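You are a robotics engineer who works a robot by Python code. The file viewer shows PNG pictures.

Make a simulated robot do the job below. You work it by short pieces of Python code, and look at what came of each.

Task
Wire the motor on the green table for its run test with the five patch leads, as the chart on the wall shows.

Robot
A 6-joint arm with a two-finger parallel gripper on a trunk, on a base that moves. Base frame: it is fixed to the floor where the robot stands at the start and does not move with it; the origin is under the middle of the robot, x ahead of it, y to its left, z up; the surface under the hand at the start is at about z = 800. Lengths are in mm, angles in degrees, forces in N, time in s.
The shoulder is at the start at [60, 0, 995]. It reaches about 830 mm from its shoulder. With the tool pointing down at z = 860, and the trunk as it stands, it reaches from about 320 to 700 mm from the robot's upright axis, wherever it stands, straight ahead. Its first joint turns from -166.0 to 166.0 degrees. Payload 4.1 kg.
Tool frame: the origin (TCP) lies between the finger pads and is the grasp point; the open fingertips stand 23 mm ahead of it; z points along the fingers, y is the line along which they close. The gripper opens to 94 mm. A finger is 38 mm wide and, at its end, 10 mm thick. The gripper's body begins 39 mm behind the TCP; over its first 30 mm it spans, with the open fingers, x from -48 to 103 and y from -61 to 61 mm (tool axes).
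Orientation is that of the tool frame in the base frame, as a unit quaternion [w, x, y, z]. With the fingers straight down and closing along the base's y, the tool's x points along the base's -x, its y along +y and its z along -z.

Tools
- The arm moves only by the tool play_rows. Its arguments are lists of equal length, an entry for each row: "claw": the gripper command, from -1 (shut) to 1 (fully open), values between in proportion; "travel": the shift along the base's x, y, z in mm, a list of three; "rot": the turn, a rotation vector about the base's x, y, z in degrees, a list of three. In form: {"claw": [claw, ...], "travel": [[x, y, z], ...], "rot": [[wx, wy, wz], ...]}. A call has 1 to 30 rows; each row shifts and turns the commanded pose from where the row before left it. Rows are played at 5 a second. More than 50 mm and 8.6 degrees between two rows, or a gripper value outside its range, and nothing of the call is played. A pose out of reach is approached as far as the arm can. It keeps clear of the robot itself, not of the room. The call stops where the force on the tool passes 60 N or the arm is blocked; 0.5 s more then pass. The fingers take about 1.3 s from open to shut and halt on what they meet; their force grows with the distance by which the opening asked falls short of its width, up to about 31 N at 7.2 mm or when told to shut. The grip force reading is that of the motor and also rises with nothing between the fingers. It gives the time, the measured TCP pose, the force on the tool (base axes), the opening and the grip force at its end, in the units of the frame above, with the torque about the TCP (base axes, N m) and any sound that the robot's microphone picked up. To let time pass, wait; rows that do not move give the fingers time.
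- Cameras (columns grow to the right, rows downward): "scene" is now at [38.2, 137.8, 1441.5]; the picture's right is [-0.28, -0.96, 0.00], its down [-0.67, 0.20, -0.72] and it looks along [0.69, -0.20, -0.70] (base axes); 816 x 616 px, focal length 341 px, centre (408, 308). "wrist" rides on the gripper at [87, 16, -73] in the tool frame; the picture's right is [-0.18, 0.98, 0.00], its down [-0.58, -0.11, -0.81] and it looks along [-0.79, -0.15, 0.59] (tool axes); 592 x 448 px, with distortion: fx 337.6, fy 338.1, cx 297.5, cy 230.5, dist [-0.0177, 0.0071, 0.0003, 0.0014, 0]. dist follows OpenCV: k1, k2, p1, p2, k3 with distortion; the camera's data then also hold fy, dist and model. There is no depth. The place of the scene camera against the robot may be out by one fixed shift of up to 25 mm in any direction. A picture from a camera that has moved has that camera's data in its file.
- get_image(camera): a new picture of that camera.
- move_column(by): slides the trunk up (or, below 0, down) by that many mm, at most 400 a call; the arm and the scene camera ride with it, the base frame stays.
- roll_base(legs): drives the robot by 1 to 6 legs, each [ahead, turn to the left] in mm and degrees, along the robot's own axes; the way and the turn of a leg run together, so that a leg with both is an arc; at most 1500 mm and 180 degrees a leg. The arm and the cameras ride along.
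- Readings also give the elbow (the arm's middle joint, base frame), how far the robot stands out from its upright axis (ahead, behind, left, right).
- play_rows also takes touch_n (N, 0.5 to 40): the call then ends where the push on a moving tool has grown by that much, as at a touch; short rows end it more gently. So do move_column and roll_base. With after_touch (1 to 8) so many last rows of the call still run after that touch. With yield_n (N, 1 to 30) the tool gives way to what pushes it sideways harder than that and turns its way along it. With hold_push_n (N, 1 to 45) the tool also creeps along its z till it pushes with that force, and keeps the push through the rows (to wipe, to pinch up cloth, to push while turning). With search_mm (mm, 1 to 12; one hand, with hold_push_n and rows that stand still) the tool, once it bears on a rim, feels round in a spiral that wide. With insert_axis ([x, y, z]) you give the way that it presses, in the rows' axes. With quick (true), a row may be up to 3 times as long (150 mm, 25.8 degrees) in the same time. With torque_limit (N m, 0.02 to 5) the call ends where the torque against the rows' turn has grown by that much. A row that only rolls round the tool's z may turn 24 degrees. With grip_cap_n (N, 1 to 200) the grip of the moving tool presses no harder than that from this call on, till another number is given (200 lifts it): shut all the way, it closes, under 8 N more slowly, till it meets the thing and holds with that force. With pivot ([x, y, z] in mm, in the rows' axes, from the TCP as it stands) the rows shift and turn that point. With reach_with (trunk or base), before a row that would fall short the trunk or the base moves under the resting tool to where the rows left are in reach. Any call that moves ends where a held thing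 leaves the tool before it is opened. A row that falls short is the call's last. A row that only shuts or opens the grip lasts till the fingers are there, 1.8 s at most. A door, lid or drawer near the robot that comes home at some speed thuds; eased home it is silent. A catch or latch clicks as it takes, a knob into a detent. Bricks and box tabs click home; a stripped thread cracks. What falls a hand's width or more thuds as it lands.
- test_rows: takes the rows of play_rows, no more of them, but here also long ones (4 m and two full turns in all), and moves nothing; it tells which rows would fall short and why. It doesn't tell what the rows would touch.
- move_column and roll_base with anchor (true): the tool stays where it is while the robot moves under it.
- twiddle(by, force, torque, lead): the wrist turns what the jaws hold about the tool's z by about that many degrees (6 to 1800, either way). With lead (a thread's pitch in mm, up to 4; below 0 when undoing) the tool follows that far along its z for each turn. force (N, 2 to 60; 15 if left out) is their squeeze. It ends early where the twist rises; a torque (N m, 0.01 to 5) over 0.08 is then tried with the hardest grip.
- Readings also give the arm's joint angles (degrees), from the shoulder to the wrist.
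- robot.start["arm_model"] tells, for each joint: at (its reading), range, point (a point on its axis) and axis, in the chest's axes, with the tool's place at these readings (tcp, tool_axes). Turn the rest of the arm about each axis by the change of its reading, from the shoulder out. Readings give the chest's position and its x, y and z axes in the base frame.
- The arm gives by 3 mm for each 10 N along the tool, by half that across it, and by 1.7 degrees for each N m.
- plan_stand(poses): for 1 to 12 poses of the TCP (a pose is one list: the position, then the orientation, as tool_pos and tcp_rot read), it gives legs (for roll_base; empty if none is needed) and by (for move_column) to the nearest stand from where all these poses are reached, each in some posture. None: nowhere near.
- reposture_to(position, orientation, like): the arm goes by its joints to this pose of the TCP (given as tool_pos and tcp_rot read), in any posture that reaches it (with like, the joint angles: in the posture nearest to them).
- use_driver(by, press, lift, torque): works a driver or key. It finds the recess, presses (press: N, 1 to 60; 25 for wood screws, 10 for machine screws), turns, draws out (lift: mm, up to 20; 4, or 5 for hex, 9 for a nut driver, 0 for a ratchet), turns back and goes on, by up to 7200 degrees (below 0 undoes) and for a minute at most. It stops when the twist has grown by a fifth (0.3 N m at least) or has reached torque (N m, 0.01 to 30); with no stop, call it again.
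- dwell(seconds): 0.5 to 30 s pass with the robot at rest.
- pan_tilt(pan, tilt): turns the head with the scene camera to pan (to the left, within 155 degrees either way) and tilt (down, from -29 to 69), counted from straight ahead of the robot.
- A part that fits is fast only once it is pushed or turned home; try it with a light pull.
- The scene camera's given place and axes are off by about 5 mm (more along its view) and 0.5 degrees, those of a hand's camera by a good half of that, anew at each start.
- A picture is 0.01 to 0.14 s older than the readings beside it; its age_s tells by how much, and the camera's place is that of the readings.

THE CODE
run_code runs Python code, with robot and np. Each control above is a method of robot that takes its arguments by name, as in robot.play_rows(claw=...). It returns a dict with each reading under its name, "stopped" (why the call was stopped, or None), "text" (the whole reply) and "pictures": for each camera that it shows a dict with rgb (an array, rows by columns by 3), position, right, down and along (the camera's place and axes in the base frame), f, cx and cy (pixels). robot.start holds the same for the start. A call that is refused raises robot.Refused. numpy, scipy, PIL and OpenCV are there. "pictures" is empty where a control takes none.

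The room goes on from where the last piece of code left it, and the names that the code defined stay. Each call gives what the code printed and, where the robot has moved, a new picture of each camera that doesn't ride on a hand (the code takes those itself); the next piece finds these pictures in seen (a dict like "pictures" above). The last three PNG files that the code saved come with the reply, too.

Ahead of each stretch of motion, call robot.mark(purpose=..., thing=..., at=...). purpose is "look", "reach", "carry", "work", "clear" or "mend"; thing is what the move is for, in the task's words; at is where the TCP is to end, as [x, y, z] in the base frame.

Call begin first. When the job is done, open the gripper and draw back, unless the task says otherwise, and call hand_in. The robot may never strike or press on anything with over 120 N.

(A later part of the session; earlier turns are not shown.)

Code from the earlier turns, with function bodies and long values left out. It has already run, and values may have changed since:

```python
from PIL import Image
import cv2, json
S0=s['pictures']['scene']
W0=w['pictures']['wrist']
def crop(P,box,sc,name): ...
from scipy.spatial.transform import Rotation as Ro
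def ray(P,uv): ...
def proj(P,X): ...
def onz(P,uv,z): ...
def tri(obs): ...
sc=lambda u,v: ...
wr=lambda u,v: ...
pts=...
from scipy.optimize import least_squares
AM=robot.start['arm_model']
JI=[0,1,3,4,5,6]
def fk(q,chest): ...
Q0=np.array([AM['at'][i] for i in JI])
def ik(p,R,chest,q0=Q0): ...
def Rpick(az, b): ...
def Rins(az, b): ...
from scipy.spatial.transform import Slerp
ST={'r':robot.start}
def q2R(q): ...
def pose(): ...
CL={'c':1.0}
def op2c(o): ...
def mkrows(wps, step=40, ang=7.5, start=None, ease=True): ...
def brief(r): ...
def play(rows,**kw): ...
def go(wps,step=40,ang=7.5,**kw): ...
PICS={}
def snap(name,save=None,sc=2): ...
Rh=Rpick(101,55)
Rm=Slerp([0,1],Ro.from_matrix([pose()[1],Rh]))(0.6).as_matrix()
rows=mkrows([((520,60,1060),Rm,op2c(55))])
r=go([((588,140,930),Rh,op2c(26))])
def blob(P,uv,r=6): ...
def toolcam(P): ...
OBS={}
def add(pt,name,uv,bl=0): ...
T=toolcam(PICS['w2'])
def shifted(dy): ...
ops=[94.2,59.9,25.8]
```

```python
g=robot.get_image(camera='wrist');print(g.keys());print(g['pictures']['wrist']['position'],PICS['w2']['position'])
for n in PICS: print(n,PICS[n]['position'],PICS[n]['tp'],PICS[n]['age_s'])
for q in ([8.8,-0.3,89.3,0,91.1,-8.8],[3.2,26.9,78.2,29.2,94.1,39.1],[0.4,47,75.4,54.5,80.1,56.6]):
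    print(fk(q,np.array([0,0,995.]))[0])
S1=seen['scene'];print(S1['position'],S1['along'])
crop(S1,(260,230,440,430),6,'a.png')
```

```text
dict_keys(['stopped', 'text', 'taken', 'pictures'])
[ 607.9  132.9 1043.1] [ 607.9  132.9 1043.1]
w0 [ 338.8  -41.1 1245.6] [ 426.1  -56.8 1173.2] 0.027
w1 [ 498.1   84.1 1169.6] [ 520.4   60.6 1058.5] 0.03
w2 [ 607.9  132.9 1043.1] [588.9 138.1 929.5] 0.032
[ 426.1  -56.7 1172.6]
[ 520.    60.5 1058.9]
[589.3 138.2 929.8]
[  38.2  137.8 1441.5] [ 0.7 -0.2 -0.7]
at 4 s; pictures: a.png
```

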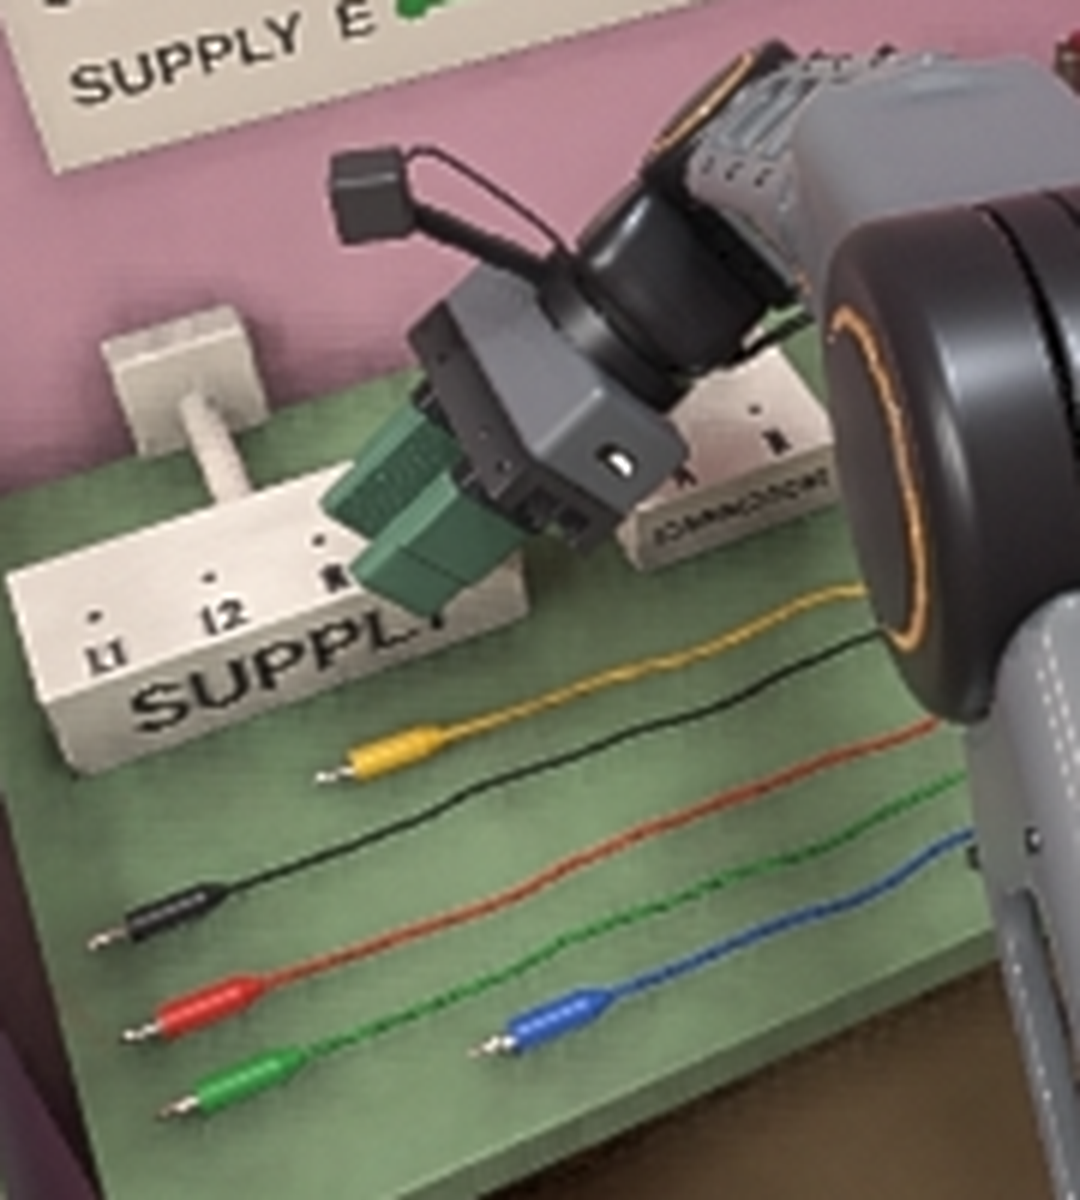

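```python
Kw=np.array([[W0['f'],0,W0['cx']],[0,W0['fy'],W0['cy']],[0,0,1]]);Dw=np.array(W0['dist'])
Tm=[toolcam(PICS[n]) for n in PICS]
C0=np.mean([t['position'] for t in Tm],0);Rc0=Ro.from_matrix([np.c_[t['right'],t['down'],t['along']] for t in Tm]).mean().as_matrix()
HE={'c':C0.copy(),'R':Rc0.copy()}
def pj(Xt,c,R):
    X=(np.atleast_2d(Xt)-c)@R;x=X[:,:2]/X[:,2:];r2=(x**2).sum(1,keepdims=True);k1,k2,p1,p2,_=Dw
    xd=x*(1+k1*r2+k2*r2**2)+np.c_[2*p1*x[:,0]*x[:,1]+p2*(r2[:,0]+2*x[:,0]**2),p1*(r2[:,0]+2*x[:,1]**2)+2*p2*x[:,0]*x[:,1]]
    return xd*[Kw[0,0],Kw[1,1]]+Kw[:2,2]
FING=[]
for nm,x,sg,uvs in [('Lnear',19,-1,[(301,295),(391,281),(486,268)]),('Lfar',-19,-1,[(389,426),(462,412),(538,400)]),('Rnear',19,1,[(860,210),(750,229),(644,243)])]:
    for o,uv in zip(ops,uvs): FING.append((np.array([x,sg*(o/2+.5),22.7]),wr(*uv)))
ROWS={'sup':['L1','L2','N','Es'],'mot':['R','S','C','Em'],'cap':['A','B']}
SOCK=sum(ROWS.values(),[])
PT={}
def BA(verbose=True):
    views=sorted({n for o in OBS.values() for n in o});free=[k for k,o in OBS.items() if k not in SOCK and len(o)>1]
    def unpack(x):
        c=C0+x[:3];R=Ro.from_rotvec(x[3:6],degrees=True).as_matrix()@Rc0;i=6;V={}
        for n in views: V[n]=(PICS[n]['tp']+x[i:i+3],Ro.from_rotvec(x[i+3:i+6],degrees=True).as_matrix()@PICS[n]['tR']);i+=6
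        X={}
        for j,(b,ks) in enumerate(ROWS.items()):
            o=x[i:i+3];a=np.radians(x[i+3]);d=x[i+4];i+=5
            for m,k in enumerate(ks): X[k]=o+m*d*np.array([np.sin(a),-np.cos(a),0])
        for k in free: X[k]=x[i:i+3];i+=3
        return c,R,V,X
    x0=np.r_[np.zeros(6+6*len(views)),[657,267,850,11,45],[707,-148,836,11,45],[707,31,836,11,45],np.ravel([tri([(PICS[n],uv) for n,uv in OBS[k].items()])[0] for k in free])]
    nv=6+6*len(views)
    def f(x,show=False):
        c,R,V,X=unpack(x);r=[x[:3]/3,x[3:6]/.35,(x[6:nv].reshape(-1,6)/[.5,.5,.5,.12,.12,.12]).ravel(),[(x[nv+9]-45)/1.,(x[nv+14]-45)/1.,(x[nv+9]-x[nv+14])/.3,(x[nv+13]-11)/3]]
        for k,o in OBS.items():
            if k not in X: continue
            for n,uv in o.items():
                e=pj(V[n][1].T@(X[k]-V[n][0]),c,R)[0]-uv;r.append(e/(.3 if k in SOCK else 1.))
                if show and np.abs(e).max()>1: print('  res',k,n,e)
        e=pj(np.array([a for a,b in FING]),c,R)-np.array([b for a,b in FING]);r.append(e.ravel()/3)
        if show: print('fing',e.ravel())
        return np.concatenate(r)
    s=least_squares(f,x0,loss='soft_l1',f_scale=2);c,R,V,X=unpack(s.x);HE['c'],HE['R']=c,R;PT.update(X)
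    for n in views: PICS[n]['vp'],PICS[n]['vR']=V[n]
    if verbose:
        f(s.x,True);print('cost',round(s.cost,1),'HE',c,np.round(s.x[3:6],2).tolist(),'rows',s.x[nv:nv+15])
        for n,v in zip(views,s.x[6:nv].reshape(-1,6)):
            if verbose>1: print(n,np.round(v,2).tolist())
        print({k:np.round(v,1).tolist() for k,v in X.items()})
def cam(n,tool=False):
    P=PICS[n];Q=dict(P);p,R=(np.zeros(3),np.eye(3)) if tool else (P.get('vp',P['tp']),P.get('vR',P['tR']))
    Q['position']=p+R@HE['c'];Q['right'],Q['down'],Q['along']=(R@HE['R']).T;return Q
BA(2)
```

```text
fing [ 0.9 -0.5  0.8 -0.5 -0.  -1.2  1.1  0.4  1.2  3.   1.   4.5 -1.5 -0.2 -1.6 -1.5 -1.1 -0.6]
cost 4.3 HE [ 87.4  18.3 -72.5] [0.12, 0.1, -0.35] rows [ 651.5  269.1  850.5   11.7   44.8  705.4 -143.   837.1   11.8   45.   699.9   34.4  841.5   11.5   45. ]
w0 [-0.1, 0.08, -0.07, 0.01, 0.05, 0.03]
w1 [0.03, -0.16, -0.02, -0.03, -0.0, -0.05]
w2 [0.07, 0.08, 0.09, 0.01, -0.02, 0.04]
{'L1': [651.5, 269.1, 850.5], 'L2': [660.6, 225.2, 850.5], 'N': [669.7, 181.3, 850.5], 'Es': [678.8, 137.4, 850.5], 'R': [705.4, -143.0, 837.1], 'S': [714.6, -187.1, 837.1], 'C': [723.7, -231.1, 837.1], 'Em': [732.9, -275.2, 837.1], 'A': [699.9, 34.4, 841.5], 'B': [708.9, -9.7, 841.5], 'yLtip': [583.0, 198.4, 805.8], 'bLtip': [446.7, 155.5, 805.4], 'bLback': [458.4, 104.5, 806.3], 'yLback': [591.7, 146.5, 808.2]}
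at 4 s; pictures: none, as the robot has not moved
```

```python
from scipy.ndimage import map_coordinates, gaussian_filter
from scipy.optimize import minimize
from scipy.spatial import ConvexHull
DIM=dict(r=6.5,Lc=28.,Lt=10.,rt=2.7,Lp=15.)
def pjc(Q,X):
    X=np.atleast_2d(X)
    if 'dist' in Q: return pj(X,Q['position'],np.c_[Q['right'],Q['down'],Q['along']])
    return np.array([proj(Q,x) for x in X])
def ring(c,a,r,n=24):
    e=np.cross(a,[.3,.5,.81]);e/=np.linalg.norm(e);f=np.cross(a,e);t=np.linspace(0,2*np.pi,n,endpoint=False)[:,None]
    return c+r*(np.cos(t)*e+np.sin(t)*f)
def outline(Q,F,a,D=None):
    D=D or DIM
    uv=pjc(Q,np.r_[ring(F,a,D['r']),ring(F-a*D['Lc'],a,D['r']),ring(F-a*(D['Lc']+D['Lt']),a,D['rt'])]);return uv[ConvexHull(uv).vertices]
def pinline(Q,F,a,D=None):
    D=D or DIM
    uv=pjc(Q,np.r_[ring(F,a,2),ring(F+a*(D['Lp']-2),a,2),ring(F+a*D['Lp'],a,.8)]);return uv[ConvexHull(uv).vertices]
def resample(h,n=120):
    h=np.r_[h,h[:1]];s=np.r_[0,np.cumsum(np.linalg.norm(np.diff(h,axis=0),axis=1))];t=np.linspace(0,s[-1],n,endpoint=False)
    g=lambda t:np.c_[np.interp(t%s[-1],s,h[:,0]),np.interp(t%s[-1],s,h[:,1])]
    p=g(t);d=g(t+.4)-g(t-.4);d/=np.linalg.norm(d,axis=1)[:,None];return p,np.c_[d[:,1],-d[:,0]],s[-1]
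def colmap(rgb,col):
    r,g,b=rgb.astype(float).transpose(2,0,1);s=r+g+b+30
    m={'y':(r-b)/s/.35,'r':(r-g)/s/.45+.15,'b':(b-(r+g)/2)/s/.33+.1,'g':(g-(r+b)/2)/s/.25-.35,'k':(135-g)/80}[col]
    return np.clip(m,0,1)
def escore(M,h):
    p,n,L=resample(h);s=lambda q:map_coordinates(M,[q[:,1],q[:,0]],order=1,mode='nearest')
    return sum((s(p-n*d)-s(p+n*d)).mean() for d in(.7,1.5))/2
def overlay(Q,items,name,pad=30,sc=8,marks=()):
    hs=[h for F,a in items for h in(outline(Q,F,a),pinline(Q,F,a))];al=np.vstack(hs+[pjc(Q,m) for m in marks])
    x0,y0=np.maximum(al.min(0)-pad,0).astype(int);x1,y1=np.minimum(al.max(0)+pad,Q['rgb'].shape[1::-1]).astype(int)
    sc=min(sc,900/max(x1-x0,y1-y0))
    im=cv2.resize(Q['rgb'][y0:y1,x0:x1],None,fx=sc,fy=sc,interpolation=cv2.INTER_CUBIC);T=lambda h:((h-[x0,y0]+.5)*sc).astype(np.int32)
    for h in hs: cv2.polylines(im,[T(h)],True,(255,0,255),1,cv2.LINE_AA)
    for m in marks: cv2.drawMarker(im,tuple(map(int,T(pjc(Q,m))[0])),(0,255,255),cv2.MARKER_CROSS,14,1)
    if name: Image.fromarray(im).save(name)
    return im
azv=lambda az,el=0:np.array([np.cos(np.radians(az))*np.cos(np.radians(el)),np.sin(np.radians(az))*np.cos(np.radians(el)),np.sin(np.radians(el))])
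ZP=806.5
def fit_table(names,col,F0,az0,dims=False,z=None,free_el=False):
    z=z or ZP
    Qs=[cam(n) for n in names];Ms=[colmap(Q['rgb'],col) for Q in Qs]
    def un(x):
        D=dict(DIM)
        if dims: D.update(r=x[3],Lc=x[4],Lt=x[5])
        if free_el: return np.array([x[0],x[1],x[3]]),azv(x[2],x[4]),D
        return np.array([x[0],x[1],z]),azv(x[2]),D
    x=np.r_[F0[:2],az0,[DIM['r'],DIM['Lc'],DIM['Lt']] if dims else ([z,0] if free_el else [])]
    for sg in(3,1.2,.4):
        Mb=[gaussian_filter(M,sg) for M in Ms]
        s=minimize(lambda x:-sum(escore(M,outline(Q,*un(x))) for Q,M in zip(Qs,Mb)),x,method='Nelder-Mead',options=dict(initial_simplex=np.r_[[x],x+np.eye(len(x))*sg*.7],xatol=.02,fatol=1e-4,maxfev=600));x=s.x
    print(col,'fit',np.round(x,1),'score',round(-s.fun/len(names),2));return un(x)[:2]+(x,)
F,a,x=fit_table(['w1','w2'],'b',(450,141),103,dims=True)
F2,a2,x2=fit_table(['w2'],'r',(492,260),101,dims=True)
DIM.update(r=x[3],Lc=x[4],Lt=x[5])
Fy,ay,xy=fit_table(['w0','w1','w2'],'y',(585.5,184),100)
overlay(cam('w2'),[(F,a)],'a.png');overlay(cam('w2'),[(Fy,ay)],'b.png');overlay(cam('w1'),[(Fy,ay)],'c.png')
```

```text
b fit [450.3 140.3 101.8   5.6  27.6   8.2] score 0.49
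r fit [489.4 257.9 102.7   6.   27.9   9. ] score 0.51
y fit [585.6 182.8 100. ] score 0.36
at 4 s; pictures: a.png, b.png, c.png
```

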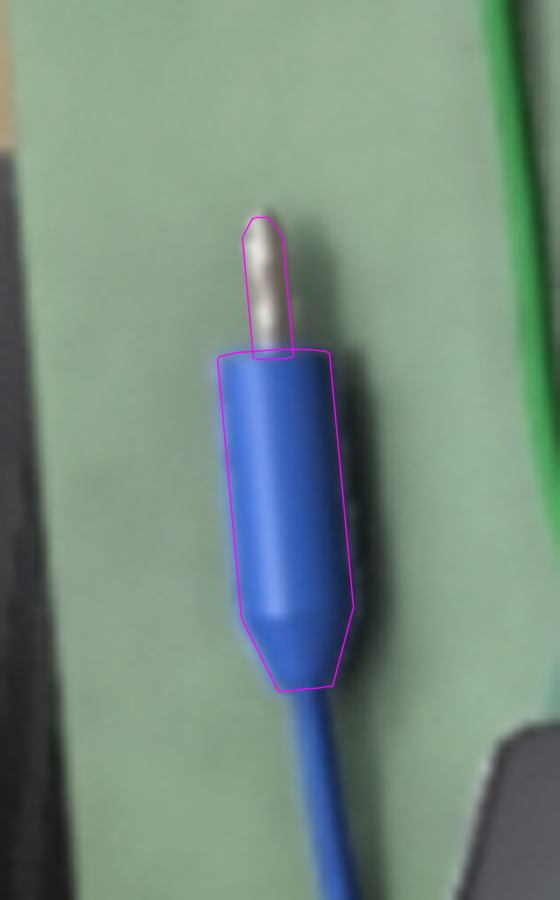

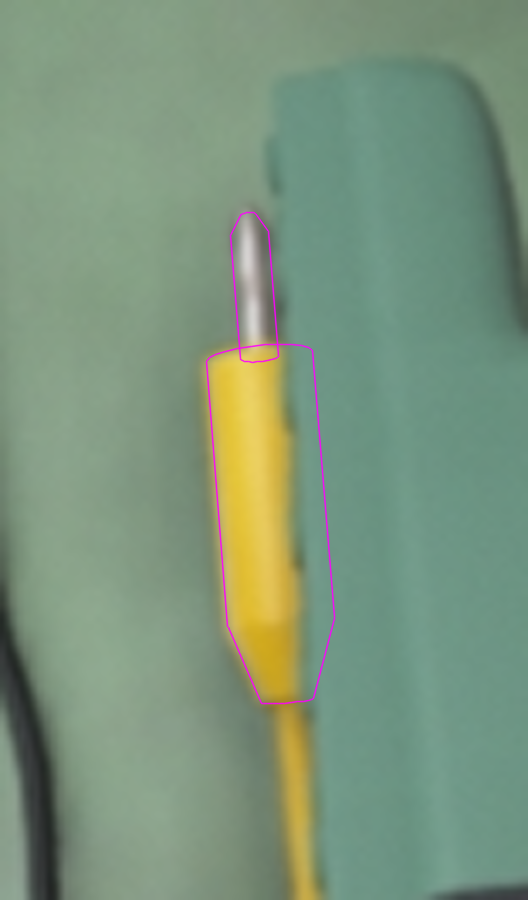

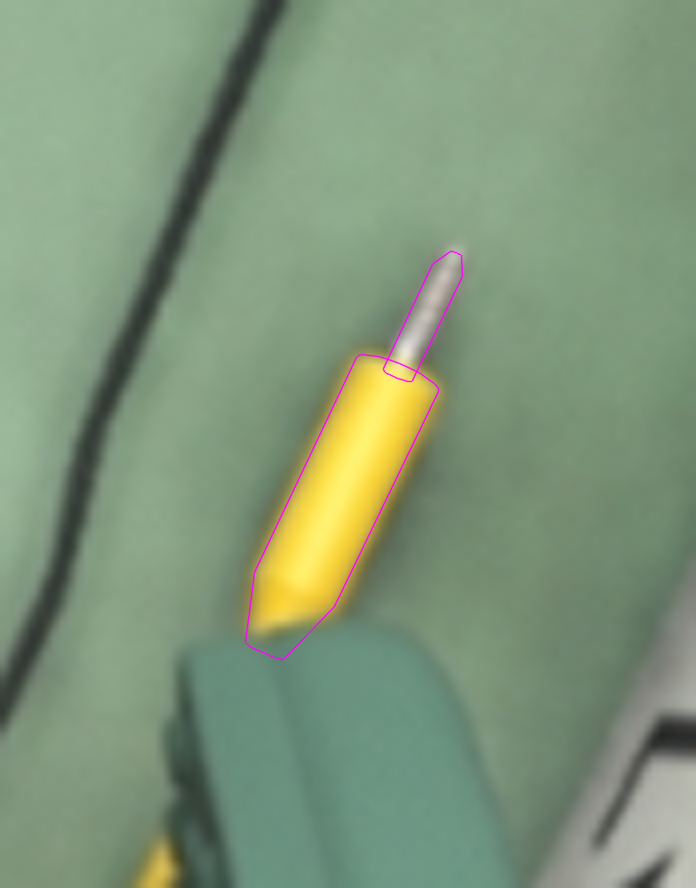

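```python
DIM.update(r=6,Lc=28,Lt=8,rt=2.6,Lp=16);ZP=806.
TA=11.6;U=azv(TA);V=azv(TA+90)
uv_=lambda X:np.array([X@U,X@V,X[2]])
Q=cam('w2')
for k,uv,z in [('supTopF',(768,10),850.5),('supTopF',(836,530),850.5),('supTopBR',(1131,563),850.5),('supTopR',(1040,573),850.5),('supBotF',(750,100),800),('supBotF',(804,530),800),('tabFL',(186,84),800),('tabF',(224,585),800),('black',(560,380),802),('black',(579,480),802),('black',(580,550),802),('yel',(660,540),802)]:
    print(k,uv_(onz(Q,wr(*uv),z)))
Q=cam('w0')
for k,uv,z in [('capTopFL',(801,252),841.5),('capTopFR',(672,294),841.5),('capBotFL',(797,226),800),('capBotFR',(672,266),800),('capTopBL',(821,348),841.5),('motBotFL',(566,268),800),('motBotFR',(367,335),800),('motTopFR',(363,354),837),('motTopBR',(400,396),837),('motTopBL',(592,338),837),('tabFR',(150,150),800),('yR',(472,270),806),('kR',(347,289),806),('rR',(303,241),806),('gR',(265,206),806),('bR',(350,121),806)]:
    print(k,uv_(onz(Q,wr(*uv),z)))
Fy,ay,xy=fit_table(['w0','w1'],'y',(585.5,183),100)
print('yL face',uv_(Fy));print({k:uv_(PT[k]) for k in SOCK})
# gripper outline drawn into the scene picture
S1=seen['scene'];p,R=pose()
def fitscene():
    ob=[(PT[k],sc(*pts[k][0])) for k in ['L1','L2','N','A','B','R','S','C','Em']]+[(Fy+16*ay,sc(291,520)),(PT['bLtip'],sc(394,703)),(onz(cam('w2'),wr(186,84),800),sc(172,877)),(p+R@[19,-13.4,23],(260+362/6-.5,230+562/6-.5))]
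    def mk(x):
        Q=dict(S1);Q['position']=S1['position']+x[:3];M=Ro.from_rotvec(x[3:],degrees=True).as_matrix()
        for k in('right','down','along'):Q[k]=M@S1[k]
        return Q
    s=least_squares(lambda x:np.r_[np.ravel([proj(mk(x),X)-uv for X,uv in ob])/.5,x[:3]/20,x[3:]/.5],np.zeros(6),loss='soft_l1');print(s.x,s.fun);return mk(s.x)
SC=fitscene()
def scam(P): Q=dict(SC);Q['rgb']=P['rgb'];return Q
Image.fromarray(overlay(scam(S1),[(Fy,ay)],None,marks=[p+R@np.array(m) for m in [(26,-47.5,-39),(-26,-47.5,-39),(-48,-47.5,-39),(-48,-47.5,-69),(-48,0,-69),(-19,-13,23),(19,-13,23),(103,16,-69)]])).save('a.png')
```

```text
supTopF [657.8 134.9 850.5]
supTopF [659.5 -12.3 850.5]
supTopBR [732.1 -27.9 850.5]
supTopR [709.9 -28.5 850.5]
supBotF [657.3 137.  800. ]
supBotF [658.6 -16.5 800. ]
tabFL [437.7 185.7 800. ]
tabF [435.4 -17.  800. ]
black [578.8  46.  802. ]
black [581.9   9.1 802. ]
black [579.6 -16.  802. ]
yel [608.6 -15.1 802. ]
capTopFL [653.5 -82.  841.5]
capTopFR [ 656.  -178.   841.5]
capBotFL [662.5 -79.  800. ]
capBotFR [ 662.9 -177.3  800. ]
capTopBL [754.9 -80.4 841.5]
motBotFL [ 633.3 -256.8  800. ]
motBotFR [ 633.5 -450.7  800. ]
motTopFR [ 624.3 -438.6  837. ]
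motTopBR [ 680.2 -440.5  837. ]
motTopBL [ 679.2 -252.6  837. ]
tabFR [ 435.2 -483.5  800. ]
yR [ 603.1 -324.9  806. ]
kR [ 581.3 -429.7  806. ]
rR [ 531.  -431.4  806. ]
gR [ 496.6 -436.6  806. ]
bR [ 469.1 -338.9  806. ]
y fit [586.  183.1  99.7] score 0.45
yL face [610.8  61.5 806. ]
{'L1': array([692.3, 132.6, 850.5]), 'L2': array([692.4,  87.8, 850.5]), 'N': array([692.5,  43. , 850.5]), 'Es': array([692.6,  -1.8, 850.5]), 'R': array([ 662.2, -281.9,  837.1]), 'S': array([ 662.3, -326.9,  837.1]), 'C': array([ 662.5, -371.9,  837.1]), 'Em': array([ 662.6, -416.9,  837.1]), 'A': array([ 692.6, -107.1,  841.5]), 'B': array([ 692.5, -152.1,  841.5])}
[ 10.  -13.1   1.7  -0.5  -0.6   0. ] [-0.2 -0.2 -0.  -0.1 -0.2 -0.   0.7 -0.2  0.6 -0.3  0.  -0.1 -0.2 -0.4  0.3  0.1 -0.2  0.4 -1.   0.5  0.8  1.   0.6 -3.5 -4.4  0.7  0.5 -0.7  0.1
 -1.1 -1.2  0. ]
at 4 s; pictures: a.png
```

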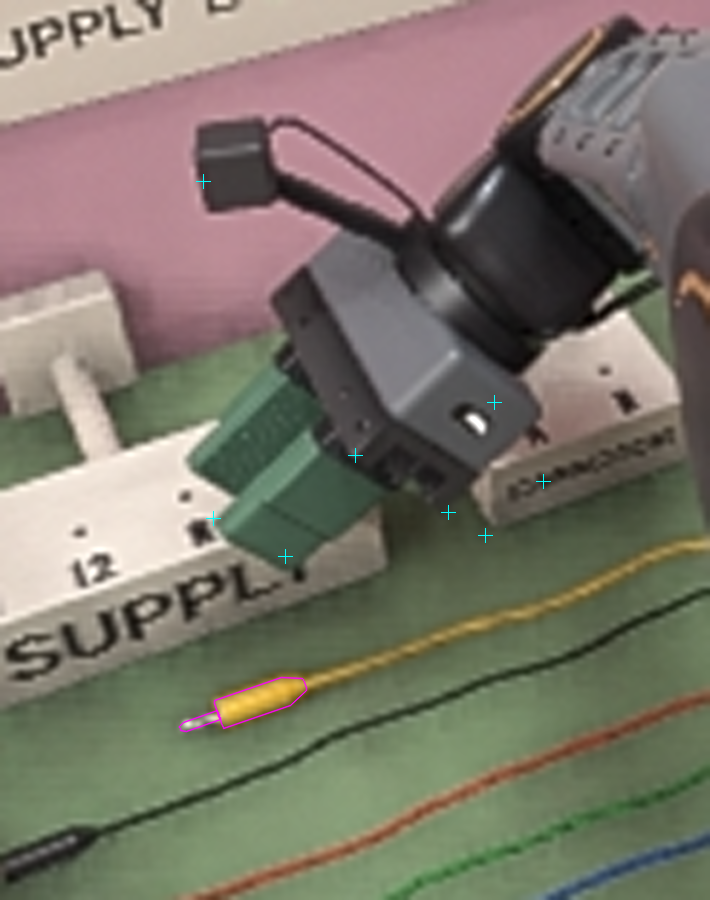

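```python
B=60;SF=22.;ZT=800.
C1=np.array([-19,0,23.]);C2=np.array([19,0,23.])
def grasp_pose(F,a,daz=0,lat=0,clear=.6,b=None,sf=None):
    b=b or B;sf=sf or SF
    az=np.degrees(np.arctan2(a[1],a[0]));R=Rpick(az+daz,b);c=F-azv(az)*sf+R[:,1]*lat;c[2]=ZT+clear
    return c-R@C1,R
gp,gR=grasp_pose(Fy,ay,daz=-4.5,lat=-1.5);print(gp,gR[:,1])
robot.mark(purpose='reach',thing='yellow lead, left plug',at=gp.tolist())
r=go([(gp+[-1,0,45],gR,op2c(25)),(gp+[0,0,14],gR,op2c(25))],step=30,touch_n=6)
snap('w3');Q=cam('w3')
crop(Q,(0,0,592,448),2,'a.png');overlay(Q,[(Fy,ay)],'b.png')
crop(robot.get_image(camera='scene')['pictures']['scene'],(260,260,440,430),5,'c.png')
```

```text
[589.1 150.9 828.6] [ 1.   0.1 -0. ]
t 8.2 stop None pos [587.7, 152.2, 843.1] F [-0.5, 0.0, -0.5] T [-0.01, 0.02, 0.0] open 25.8 gf 0.1 q [0.0, 55.3, 0.0, 79.2, 64.2, 72.8, 48.3]
  err [-1.4  1.3  0.5] [-0.2  0.3 -0. ]
at 8 s; pictures: scene, a.png, b.png, c.png
```

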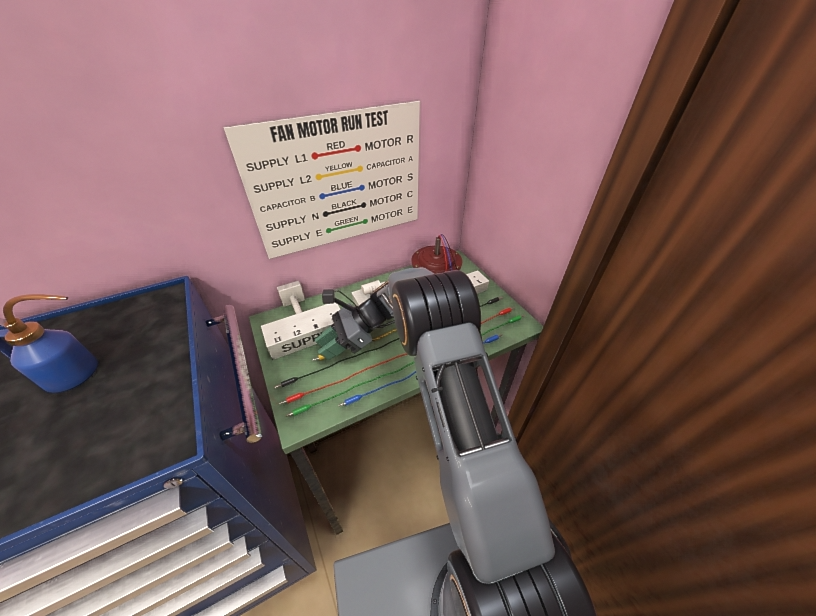

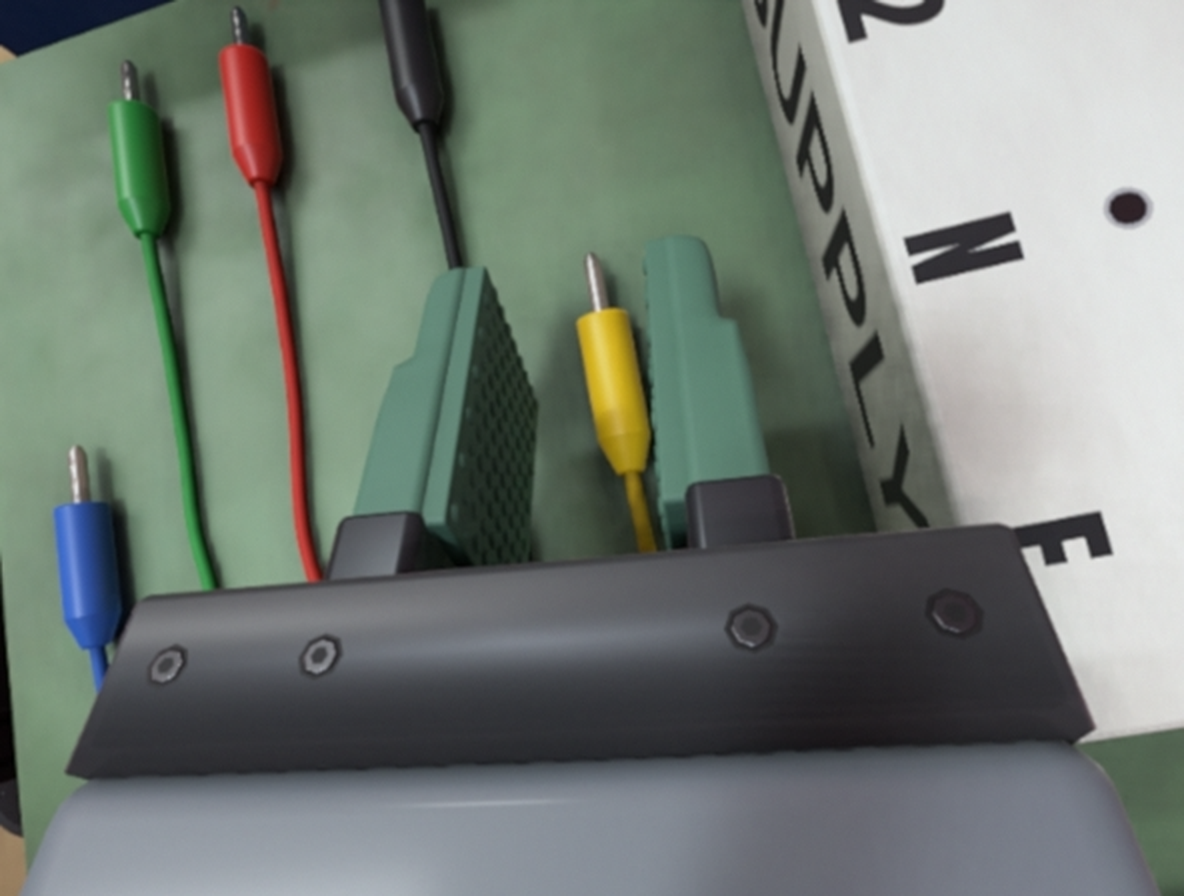

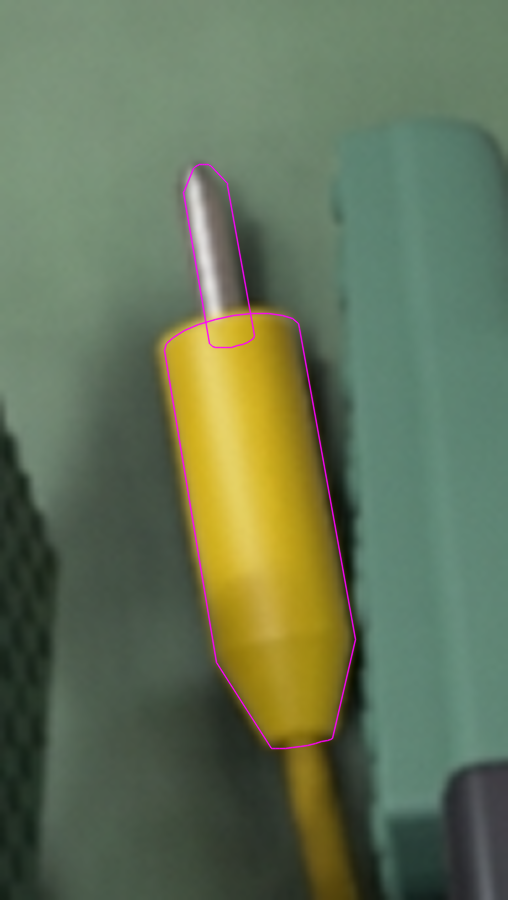

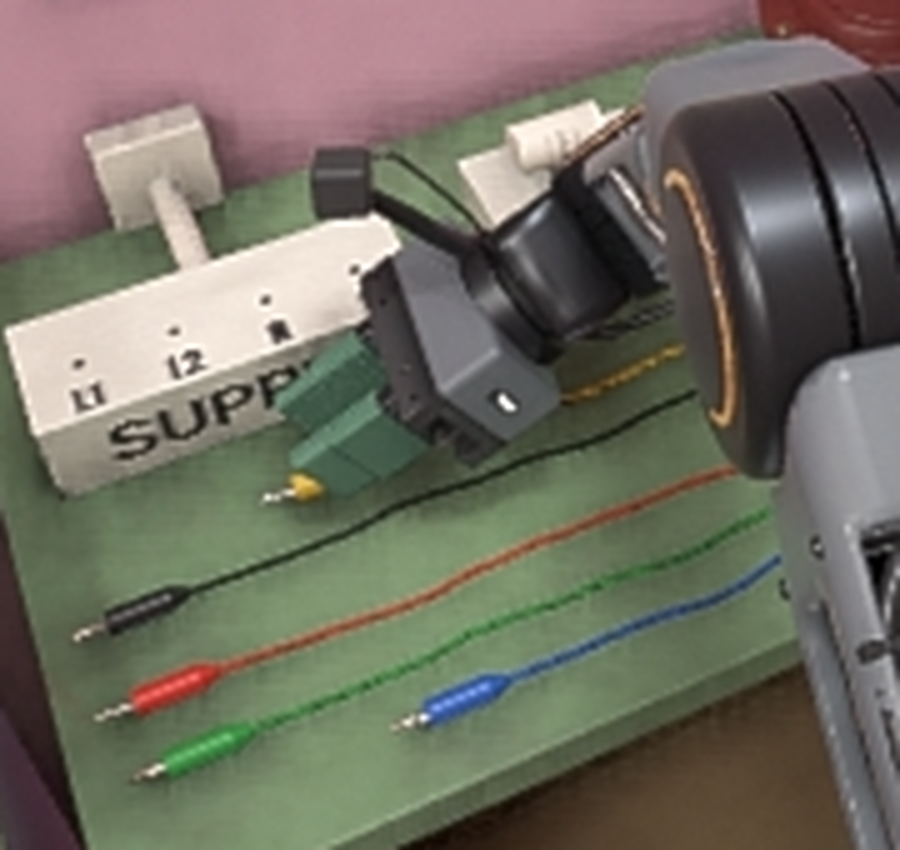

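```python
add('N','w3',(1128,207),16)
add('yLtip','w3',(590,252));add('bLtip','w3',(77,445));add('gLtip','w3',(127,60));add('gLtip','w2',(317,95));add('rLtip','w3',(237,6));add('rLtip','w2',(401,65))
BA(2)
Fy,ay,xy=fit_table(['w1','w3'],'y',Fy,100)
print(fit_table(['w1','w2','w3'],'b',(450,140),102,free_el=True)[2],fit_table(['w2','w3'],'r',(489,258),102,free_el=True)[2])
```

```text
fing [ 1.  -0.5  0.8 -0.5 -0.  -1.3  1.2  0.4  1.2  3.   1.   4.5 -1.9 -0.4 -1.9 -1.6 -1.3 -0.7]
cost 5.6 HE [ 87.4  18.4 -72.7] [0.1, 0.15, -0.31] rows [ 651.6  269.3  850.5   11.6   44.9  705.2 -143.   836.8   11.7   45.   699.7   34.4  841.5   11.5   45. ]
w0 [-0.08, 0.1, -0.05, 0.02, 0.04, 0.02]
w1 [0.0, -0.11, -0.02, -0.02, 0.01, -0.07]
w2 [-0.03, 0.21, 0.13, 0.03, 0.0, 0.03]
w3 [0.1, -0.2, -0.06, -0.02, -0.02, 0.04]
{'L1': [651.6, 269.3, 850.5], 'L2': [660.7, 225.4, 850.5], 'N': [669.7, 181.5, 850.5], 'Es': [678.7, 137.5, 850.5], 'R': [705.2, -143.0, 836.8], 'S': [714.3, -187.1, 836.8], 'C': [723.4, -231.2, 836.8], 'Em': [732.6, -275.2, 836.8], 'A': [699.7, 34.4, 841.5], 'B': [708.7, -9.7, 841.5], 'yLtip': [582.8, 198.7, 806.7], 'bLtip': [446.6, 156.3, 805.8], 'bLback': [458.2, 104.8, 806.6], 'yLback': [591.5, 146.7, 808.3], 'gLtip': [454.0, 262.4, 807.4], 'rLtip': [486.4, 274.3, 806.9]}
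y fit [585.4 183.2 100.4] score 0.43
b fit [450.  140.6 102.1 806.   -1. ] score 0.43
r fit [489.5 258.  102.1 807.    1.2] score 0.47
[450.  140.6 102.1 806.   -1. ] [489.5 258.  102.1 807.    1.2]
at 8 s; pictures: none, as the robot has not moved
```

```python
gp,gR=grasp_pose(Fy,ay,daz=-4.5,lat=-1.0);print(gp)
p,R=pose()
rows=mkrows([(gp+[0,0,3],gR,op2c(25))],step=4,ease=False)
for i in range(7): rows['claw'].append(op2c(25));rows['travel'].append([0,0,-.8]);rows['rot'].append([0,0,0])
r=play(rows,touch_n=3);print(r['text'])
p,R=pose();print('C1',p+R@C1)
```

```text
[589.5 151.1 828.6]
t 10.3 stop None pos [590.1, 151.7, 828.2] F [-0.4, 1.0, 1.3] T [0.0, 0.03, -0.01] open 26.1 gf 0.4 q [0.1, 57.6, 0.0, 78.0, 64.5, 72.8, 46.5]
time: 10.3
tool_pos: [590.1, 151.7, 828.2]
tcp_rot: [-0.369, 0.58, 0.643, 0.338]
wrist_force: [-0.4, 1.0, 1.3]
wrist_torque: [0.0, 0.03, -0.01]
opening: 26.1
finger_force: 0.4
joint angles: [0.1, 57.6, 0.0, 78.0, 64.5, 72.8, 46.5]
elbow: [343.3, -0.6, 1133.0]
joints allow a turn about the tool's z of: [120.0, -210.0]
trunk travel left (down, up): [-425.0, 165.0]
robot x, y, heading: [3.3, -2.6, -0.2]
stands out: [660.0, 255.0, 273.0, 268.0]
chest position: [-0.5, 1.6, 994.8]
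chest axes: [[1.0, 0.0, 0.0001], [0.0, 1.0, 0.0], [-0.0001, 0.0, 1.0]]
head pan, tilt: [-16.3, 44.3]
C1 [589.3 162.1 800.3]
at 10 s; pictures: scene
```

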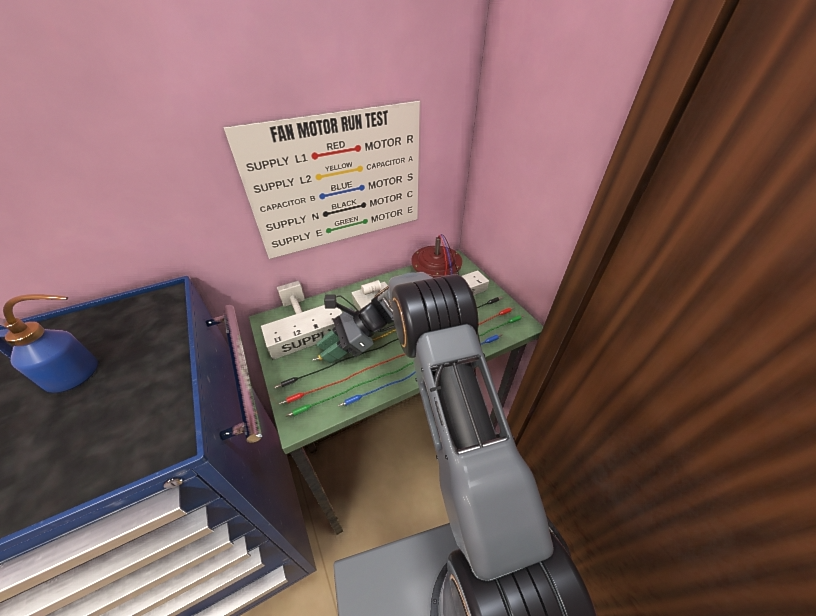

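```python
r=robot.dwell(seconds=.5);ST['r']=r;brief(r);p,R=pose();print('C1',p+R@C1)
snap('w4');Q=cam('w4');print(fit_table(['w4'],'y',Fy,100)[2]);crop(Q,(150,80,450,320),4,'a.png')
```

```text
t 10.9 stop None pos [590.1, 151.7, 828.2] F [-0.5, -0.4, 2.6] T [0.01, 0.06, 0.01] open 25.8 gf 0.0 q [0.1, 57.6, 0.0, 78.0, 64.5, 72.8, 46.5]
C1 [589.2 162.1 800.3]
y fit [586.6 183.7 101.8] score 0.38
[586.6 183.7 101.8]
at 11 s; pictures: scene, a.png
```

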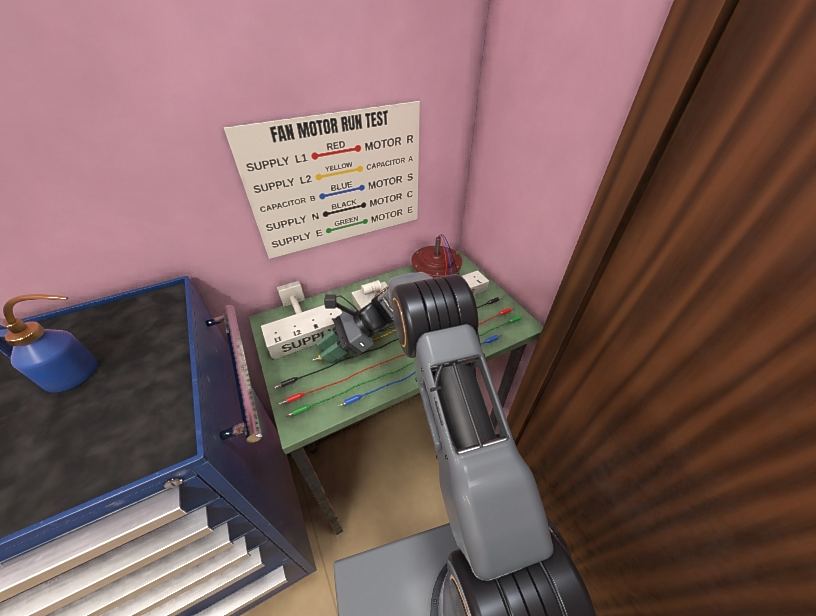

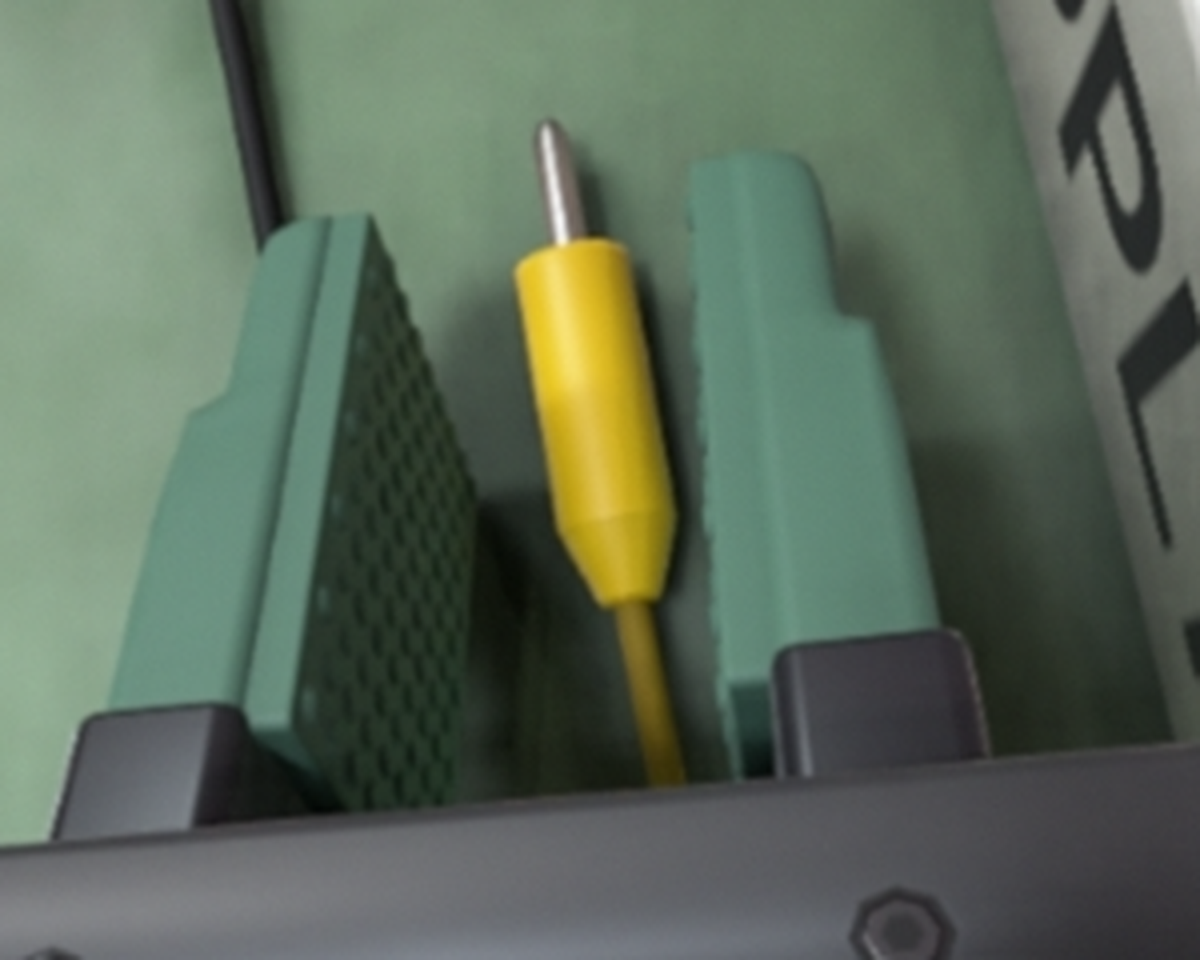

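```python
def rowsof(lst): return dict(claw=[float(l[0]) for l in lst],travel=[list(map(float,l[1])) for l in lst],rot=[list(map(float,l[2])) if len(l)>2 else [0,0,0] for l in lst])
Z3=[0,0,0]
r=play(rowsof([(op2c(25),[0,0,1.0]),(-1,Z3),(-1,Z3),(-1,Z3)]))
snap('w5');crop(cam('w5'),(150,80,450,320),4,'a.png')
```

```text
t 12.1 stop None pos [589.8, 151.3, 827.3] F [0.1, -0.2, 0.7] T [-0.01, 0.0, 0.04] open 10.8 gf 31.2 q [0.1, 57.5, 0.0, 78.3, 64.5, 72.8, 46.4]
at 12 s; pictures: scene, a.png
```

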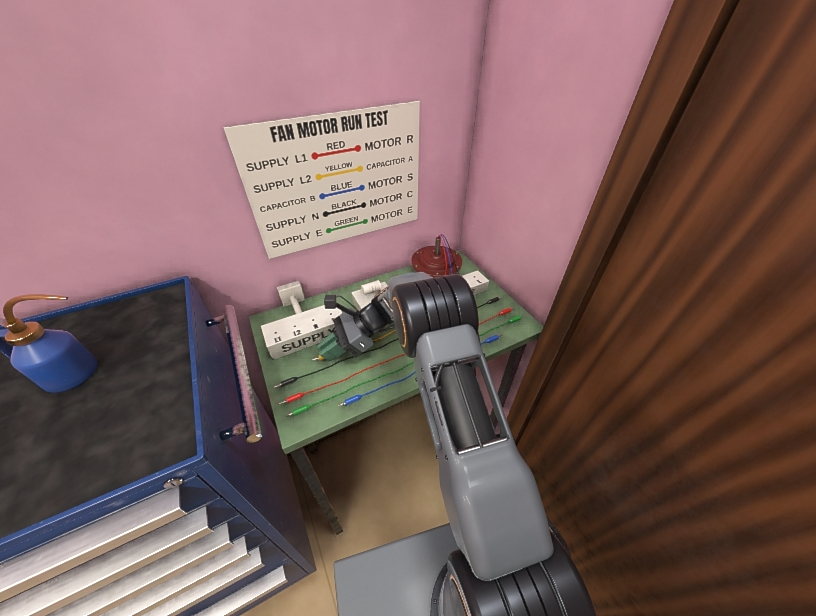

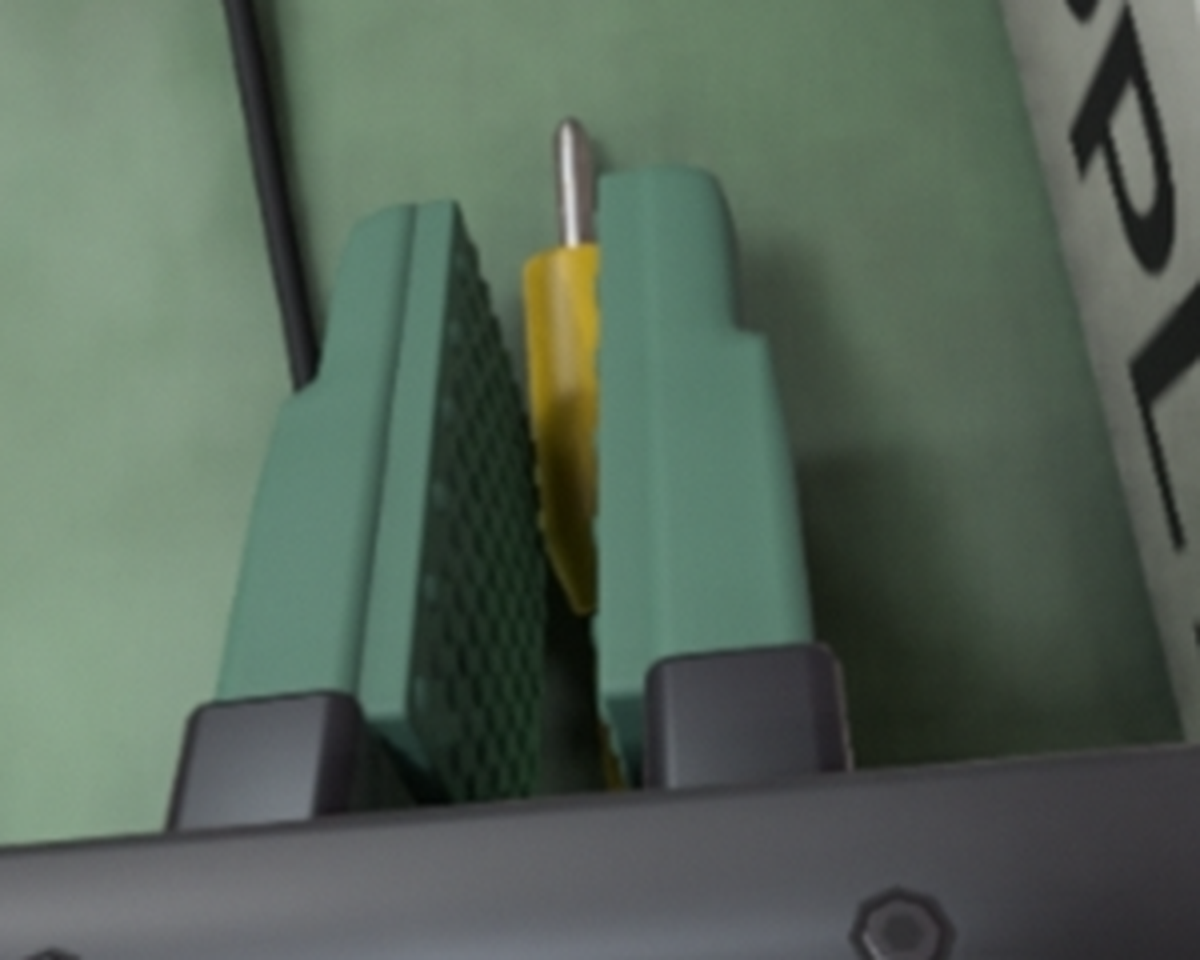

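```python
def pose():
    r=ST['r'];p=np.array(r['tool_pos'],float);R=q2R(r['tcp_rot']);q=np.array(r['joint angles'])[JI]
    p2,R2,_=fk(q,np.array([0,0,r['chest position'][2]*0+CH]))
    return (p+p2)/2,Ro.from_matrix([R,R2]).mean().as_matrix()
CH=995.
print(ST['r']['tool_pos'],pose()[0])
for z in(860,900,930): print(z,uv_(onz(SC,(253,437),z)),uv_(onz(SC,(230,307),z)),uv_(onz(SC,(222,434),z)))
print(uv_(onz(SC,(203,457),950)),uv_(onz(SC,(316,570),60)))
W=lambda u,v,z:u*U+v*V+np.array([0,0,z])
def box(x0,x1,y0,y1,z0,z1,n=3): return np.array([[x,y,z] for x in np.linspace(x0,x1,n) for y in np.linspace(y0,y1,n) for z in np.linspace(z0,z1,n)])
HAND={'rail':box(-27,27,-48,48,-39,-60,5),'block':box(-33,33,-50,50,-60,-100,5),'cam':box(72,108,0,36,-58,-95),'wrist':np.vstack([ring(np.array([0,0,z]),np.array([0,0,1.]),45,12) for z in(-110,-140,-177,-215)])}
OBST={'table':(435,840,-485,186,700,800.5),'sup':(658,733,-29,162,800,851),'cap':(658,756,-179,-80,800,842),'capcyl':(715,750,-160,-100,842,875),'mot':(627,685,-443,-254,800,837),'motor':(700,830,-440,-310,800,930),'handle':(390,750,205,260,880,935),'cart':(370,830,270,600,0,950),'wallR':(0,900,-700,-495,0,2000),'wallB':(840,1000,-700,700,0,2000)}
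def clearance(rows,start=None):
    p,R=start or pose();best={}
    for i,(t,w) in enumerate(zip(rows['travel'],rows['rot'])):
        p=p+t;R=Ro.from_rotvec(w,degrees=True).as_matrix()@R
        for hn,H in HAND.items():
            X=(p+H@R.T)@np.c_[U,V,[0,0,1]]
            for on,b in OBST.items():
                lo,hi=np.array(b[0::2]),np.array(b[1::2]);d=np.linalg.norm(np.maximum(0,np.maximum(lo-X,X-hi)),axis=1).min()
                if d<best.get((hn,on),(30,))[0]: best[(hn,on)]=(round(d,1),i)
    return best
bb=np.radians(B);PD=np.array([np.cos(bb),0,np.sin(bb)]);ND=np.array([np.sin(bb),0,-np.cos(bb)])
FT=C1+SF*PD+5.8*ND
def ins_pose(sock,az,h,Ft=None,at=None):
    # pin tip h mm above the socket mouth
    Ft=FT if Ft is None else Ft;R=Rins(az,B);at=PD if at is None else at
    R=Ro.align_vectors([[0,0,-1]],[R@at])[0].as_matrix()@R
    return PT[sock]+[0,0,h]-R@(Ft+16*at),R
def mid(R0,R1,t): return Slerp([0,1],Ro.from_matrix([R0,R1]))(t).as_matrix()
p,R=pose();hp,hR=ins_pose('L2',6,14);print(uv_(p),uv_(hp))
wps=[(p+W(-4,6,35),R,-1),(W(590,90,905),mid(R,hR,.45),-1),(W(600,130,920),mid(R,hR,.9),-1),(hp+W(-25,8,8),hR,-1),(hp,hR,-1)]
rows=mkrows(wps,step=30);print(len(rows['claw']),clearance(rows),robot.test_rows(**rows)['text'])
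Qt=cam('w5',True);Image.fromarray(overlay(Qt,[(FT,PD)],None)).save('a.png')
```

```text
[589.8, 151.3, 827.3] [589.  151.5 827.5]
860 [446.2 221.3 860. ] [819.4 212.8 860. ] [477.5 269.1 860. ]
900 [420.6 213.9 900. ] [768.1 205.9 900. ] [449.7 258.4 900. ]
930 [401.3 208.3 930. ] [729.7 200.8 930. ] [428.9 250.3 930. ]
[390.8 273.1 950. ] [398.7 268.8  60. ]
[607.4  29.9 827.5] [670.4  90.1 912.9]
20 {('rail', 'sup'): (np.float64(8.8), 0), ('block', 'sup'): (np.float64(13.2), 0), ('block', 'cap'): (np.float64(26.0), 0), ('cam', 'handle'): (np.float64(13.3), 15), ('rail', 'handle'): (np.float64(28.6), 16)} every row is in reach
at 12 s; pictures: scene, a.png
```

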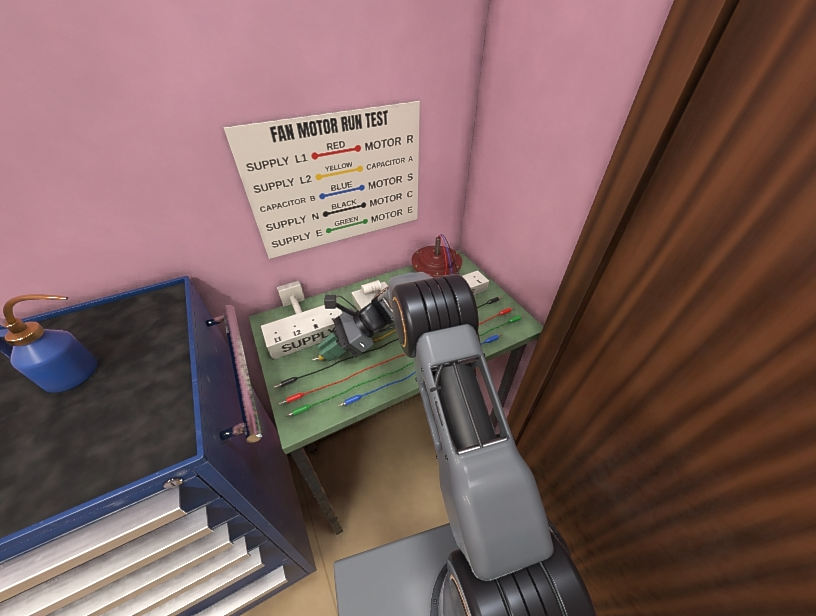

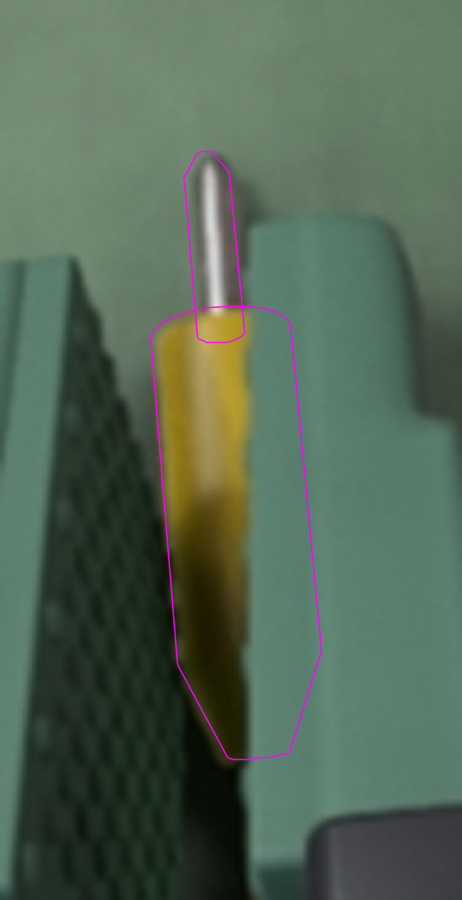

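```python
p,R=pose();hp,hR=ins_pose('L2',9,14);R11=Rins(14,B)
wps=[(p+W(-4,6,35),R,-1),(W(592,85,905),mid(R,R11,.45),-1),(W(592,125,920),mid(R,R11,.92),-1),(hp+W(-25,8,8),hR,-1),(hp,hR,-1)]
rows=mkrows(wps,step=30);print(len(rows['claw']),clearance(rows))
robot.mark(purpose='carry',thing='yellow lead plug to SUPPLY L2',at=hp.tolist())
r=go(wps,step=30)
def scene(name='c.png',box=(250,240,550,450),s=4):
    P=robot.get_image(camera='scene')['pictures']['scene'];crop(P,box,s,name);return scam(P)
snap('w6','a.png');Q=cam('w6');p,R=pose();overlay(Q,[(p+R@FT,R@PD)],'b.png',marks=[PT['L2']]);S=scene()
```

```text
21 {('rail', 'sup'): (np.float64(8.9), 0), ('block', 'sup'): (np.float64(13.3), 0), ('block', 'cap'): (np.float64(26.1), 0)}
t 16.7 stop None pos [641.2, 221.7, 913.7] F [0.4, 0.5, -0.1] T [-0.02, 0.02, -0.04] open 10.8 gf 30.6 q [-22.9, 40.0, 0.0, 81.3, -14.1, 30.3, 24.1]
  err [ 1.9 -0.4  0.7] [-0.2  0.   0.2]
at 17 s; pictures: scene, a.png, b.png, c.png
```

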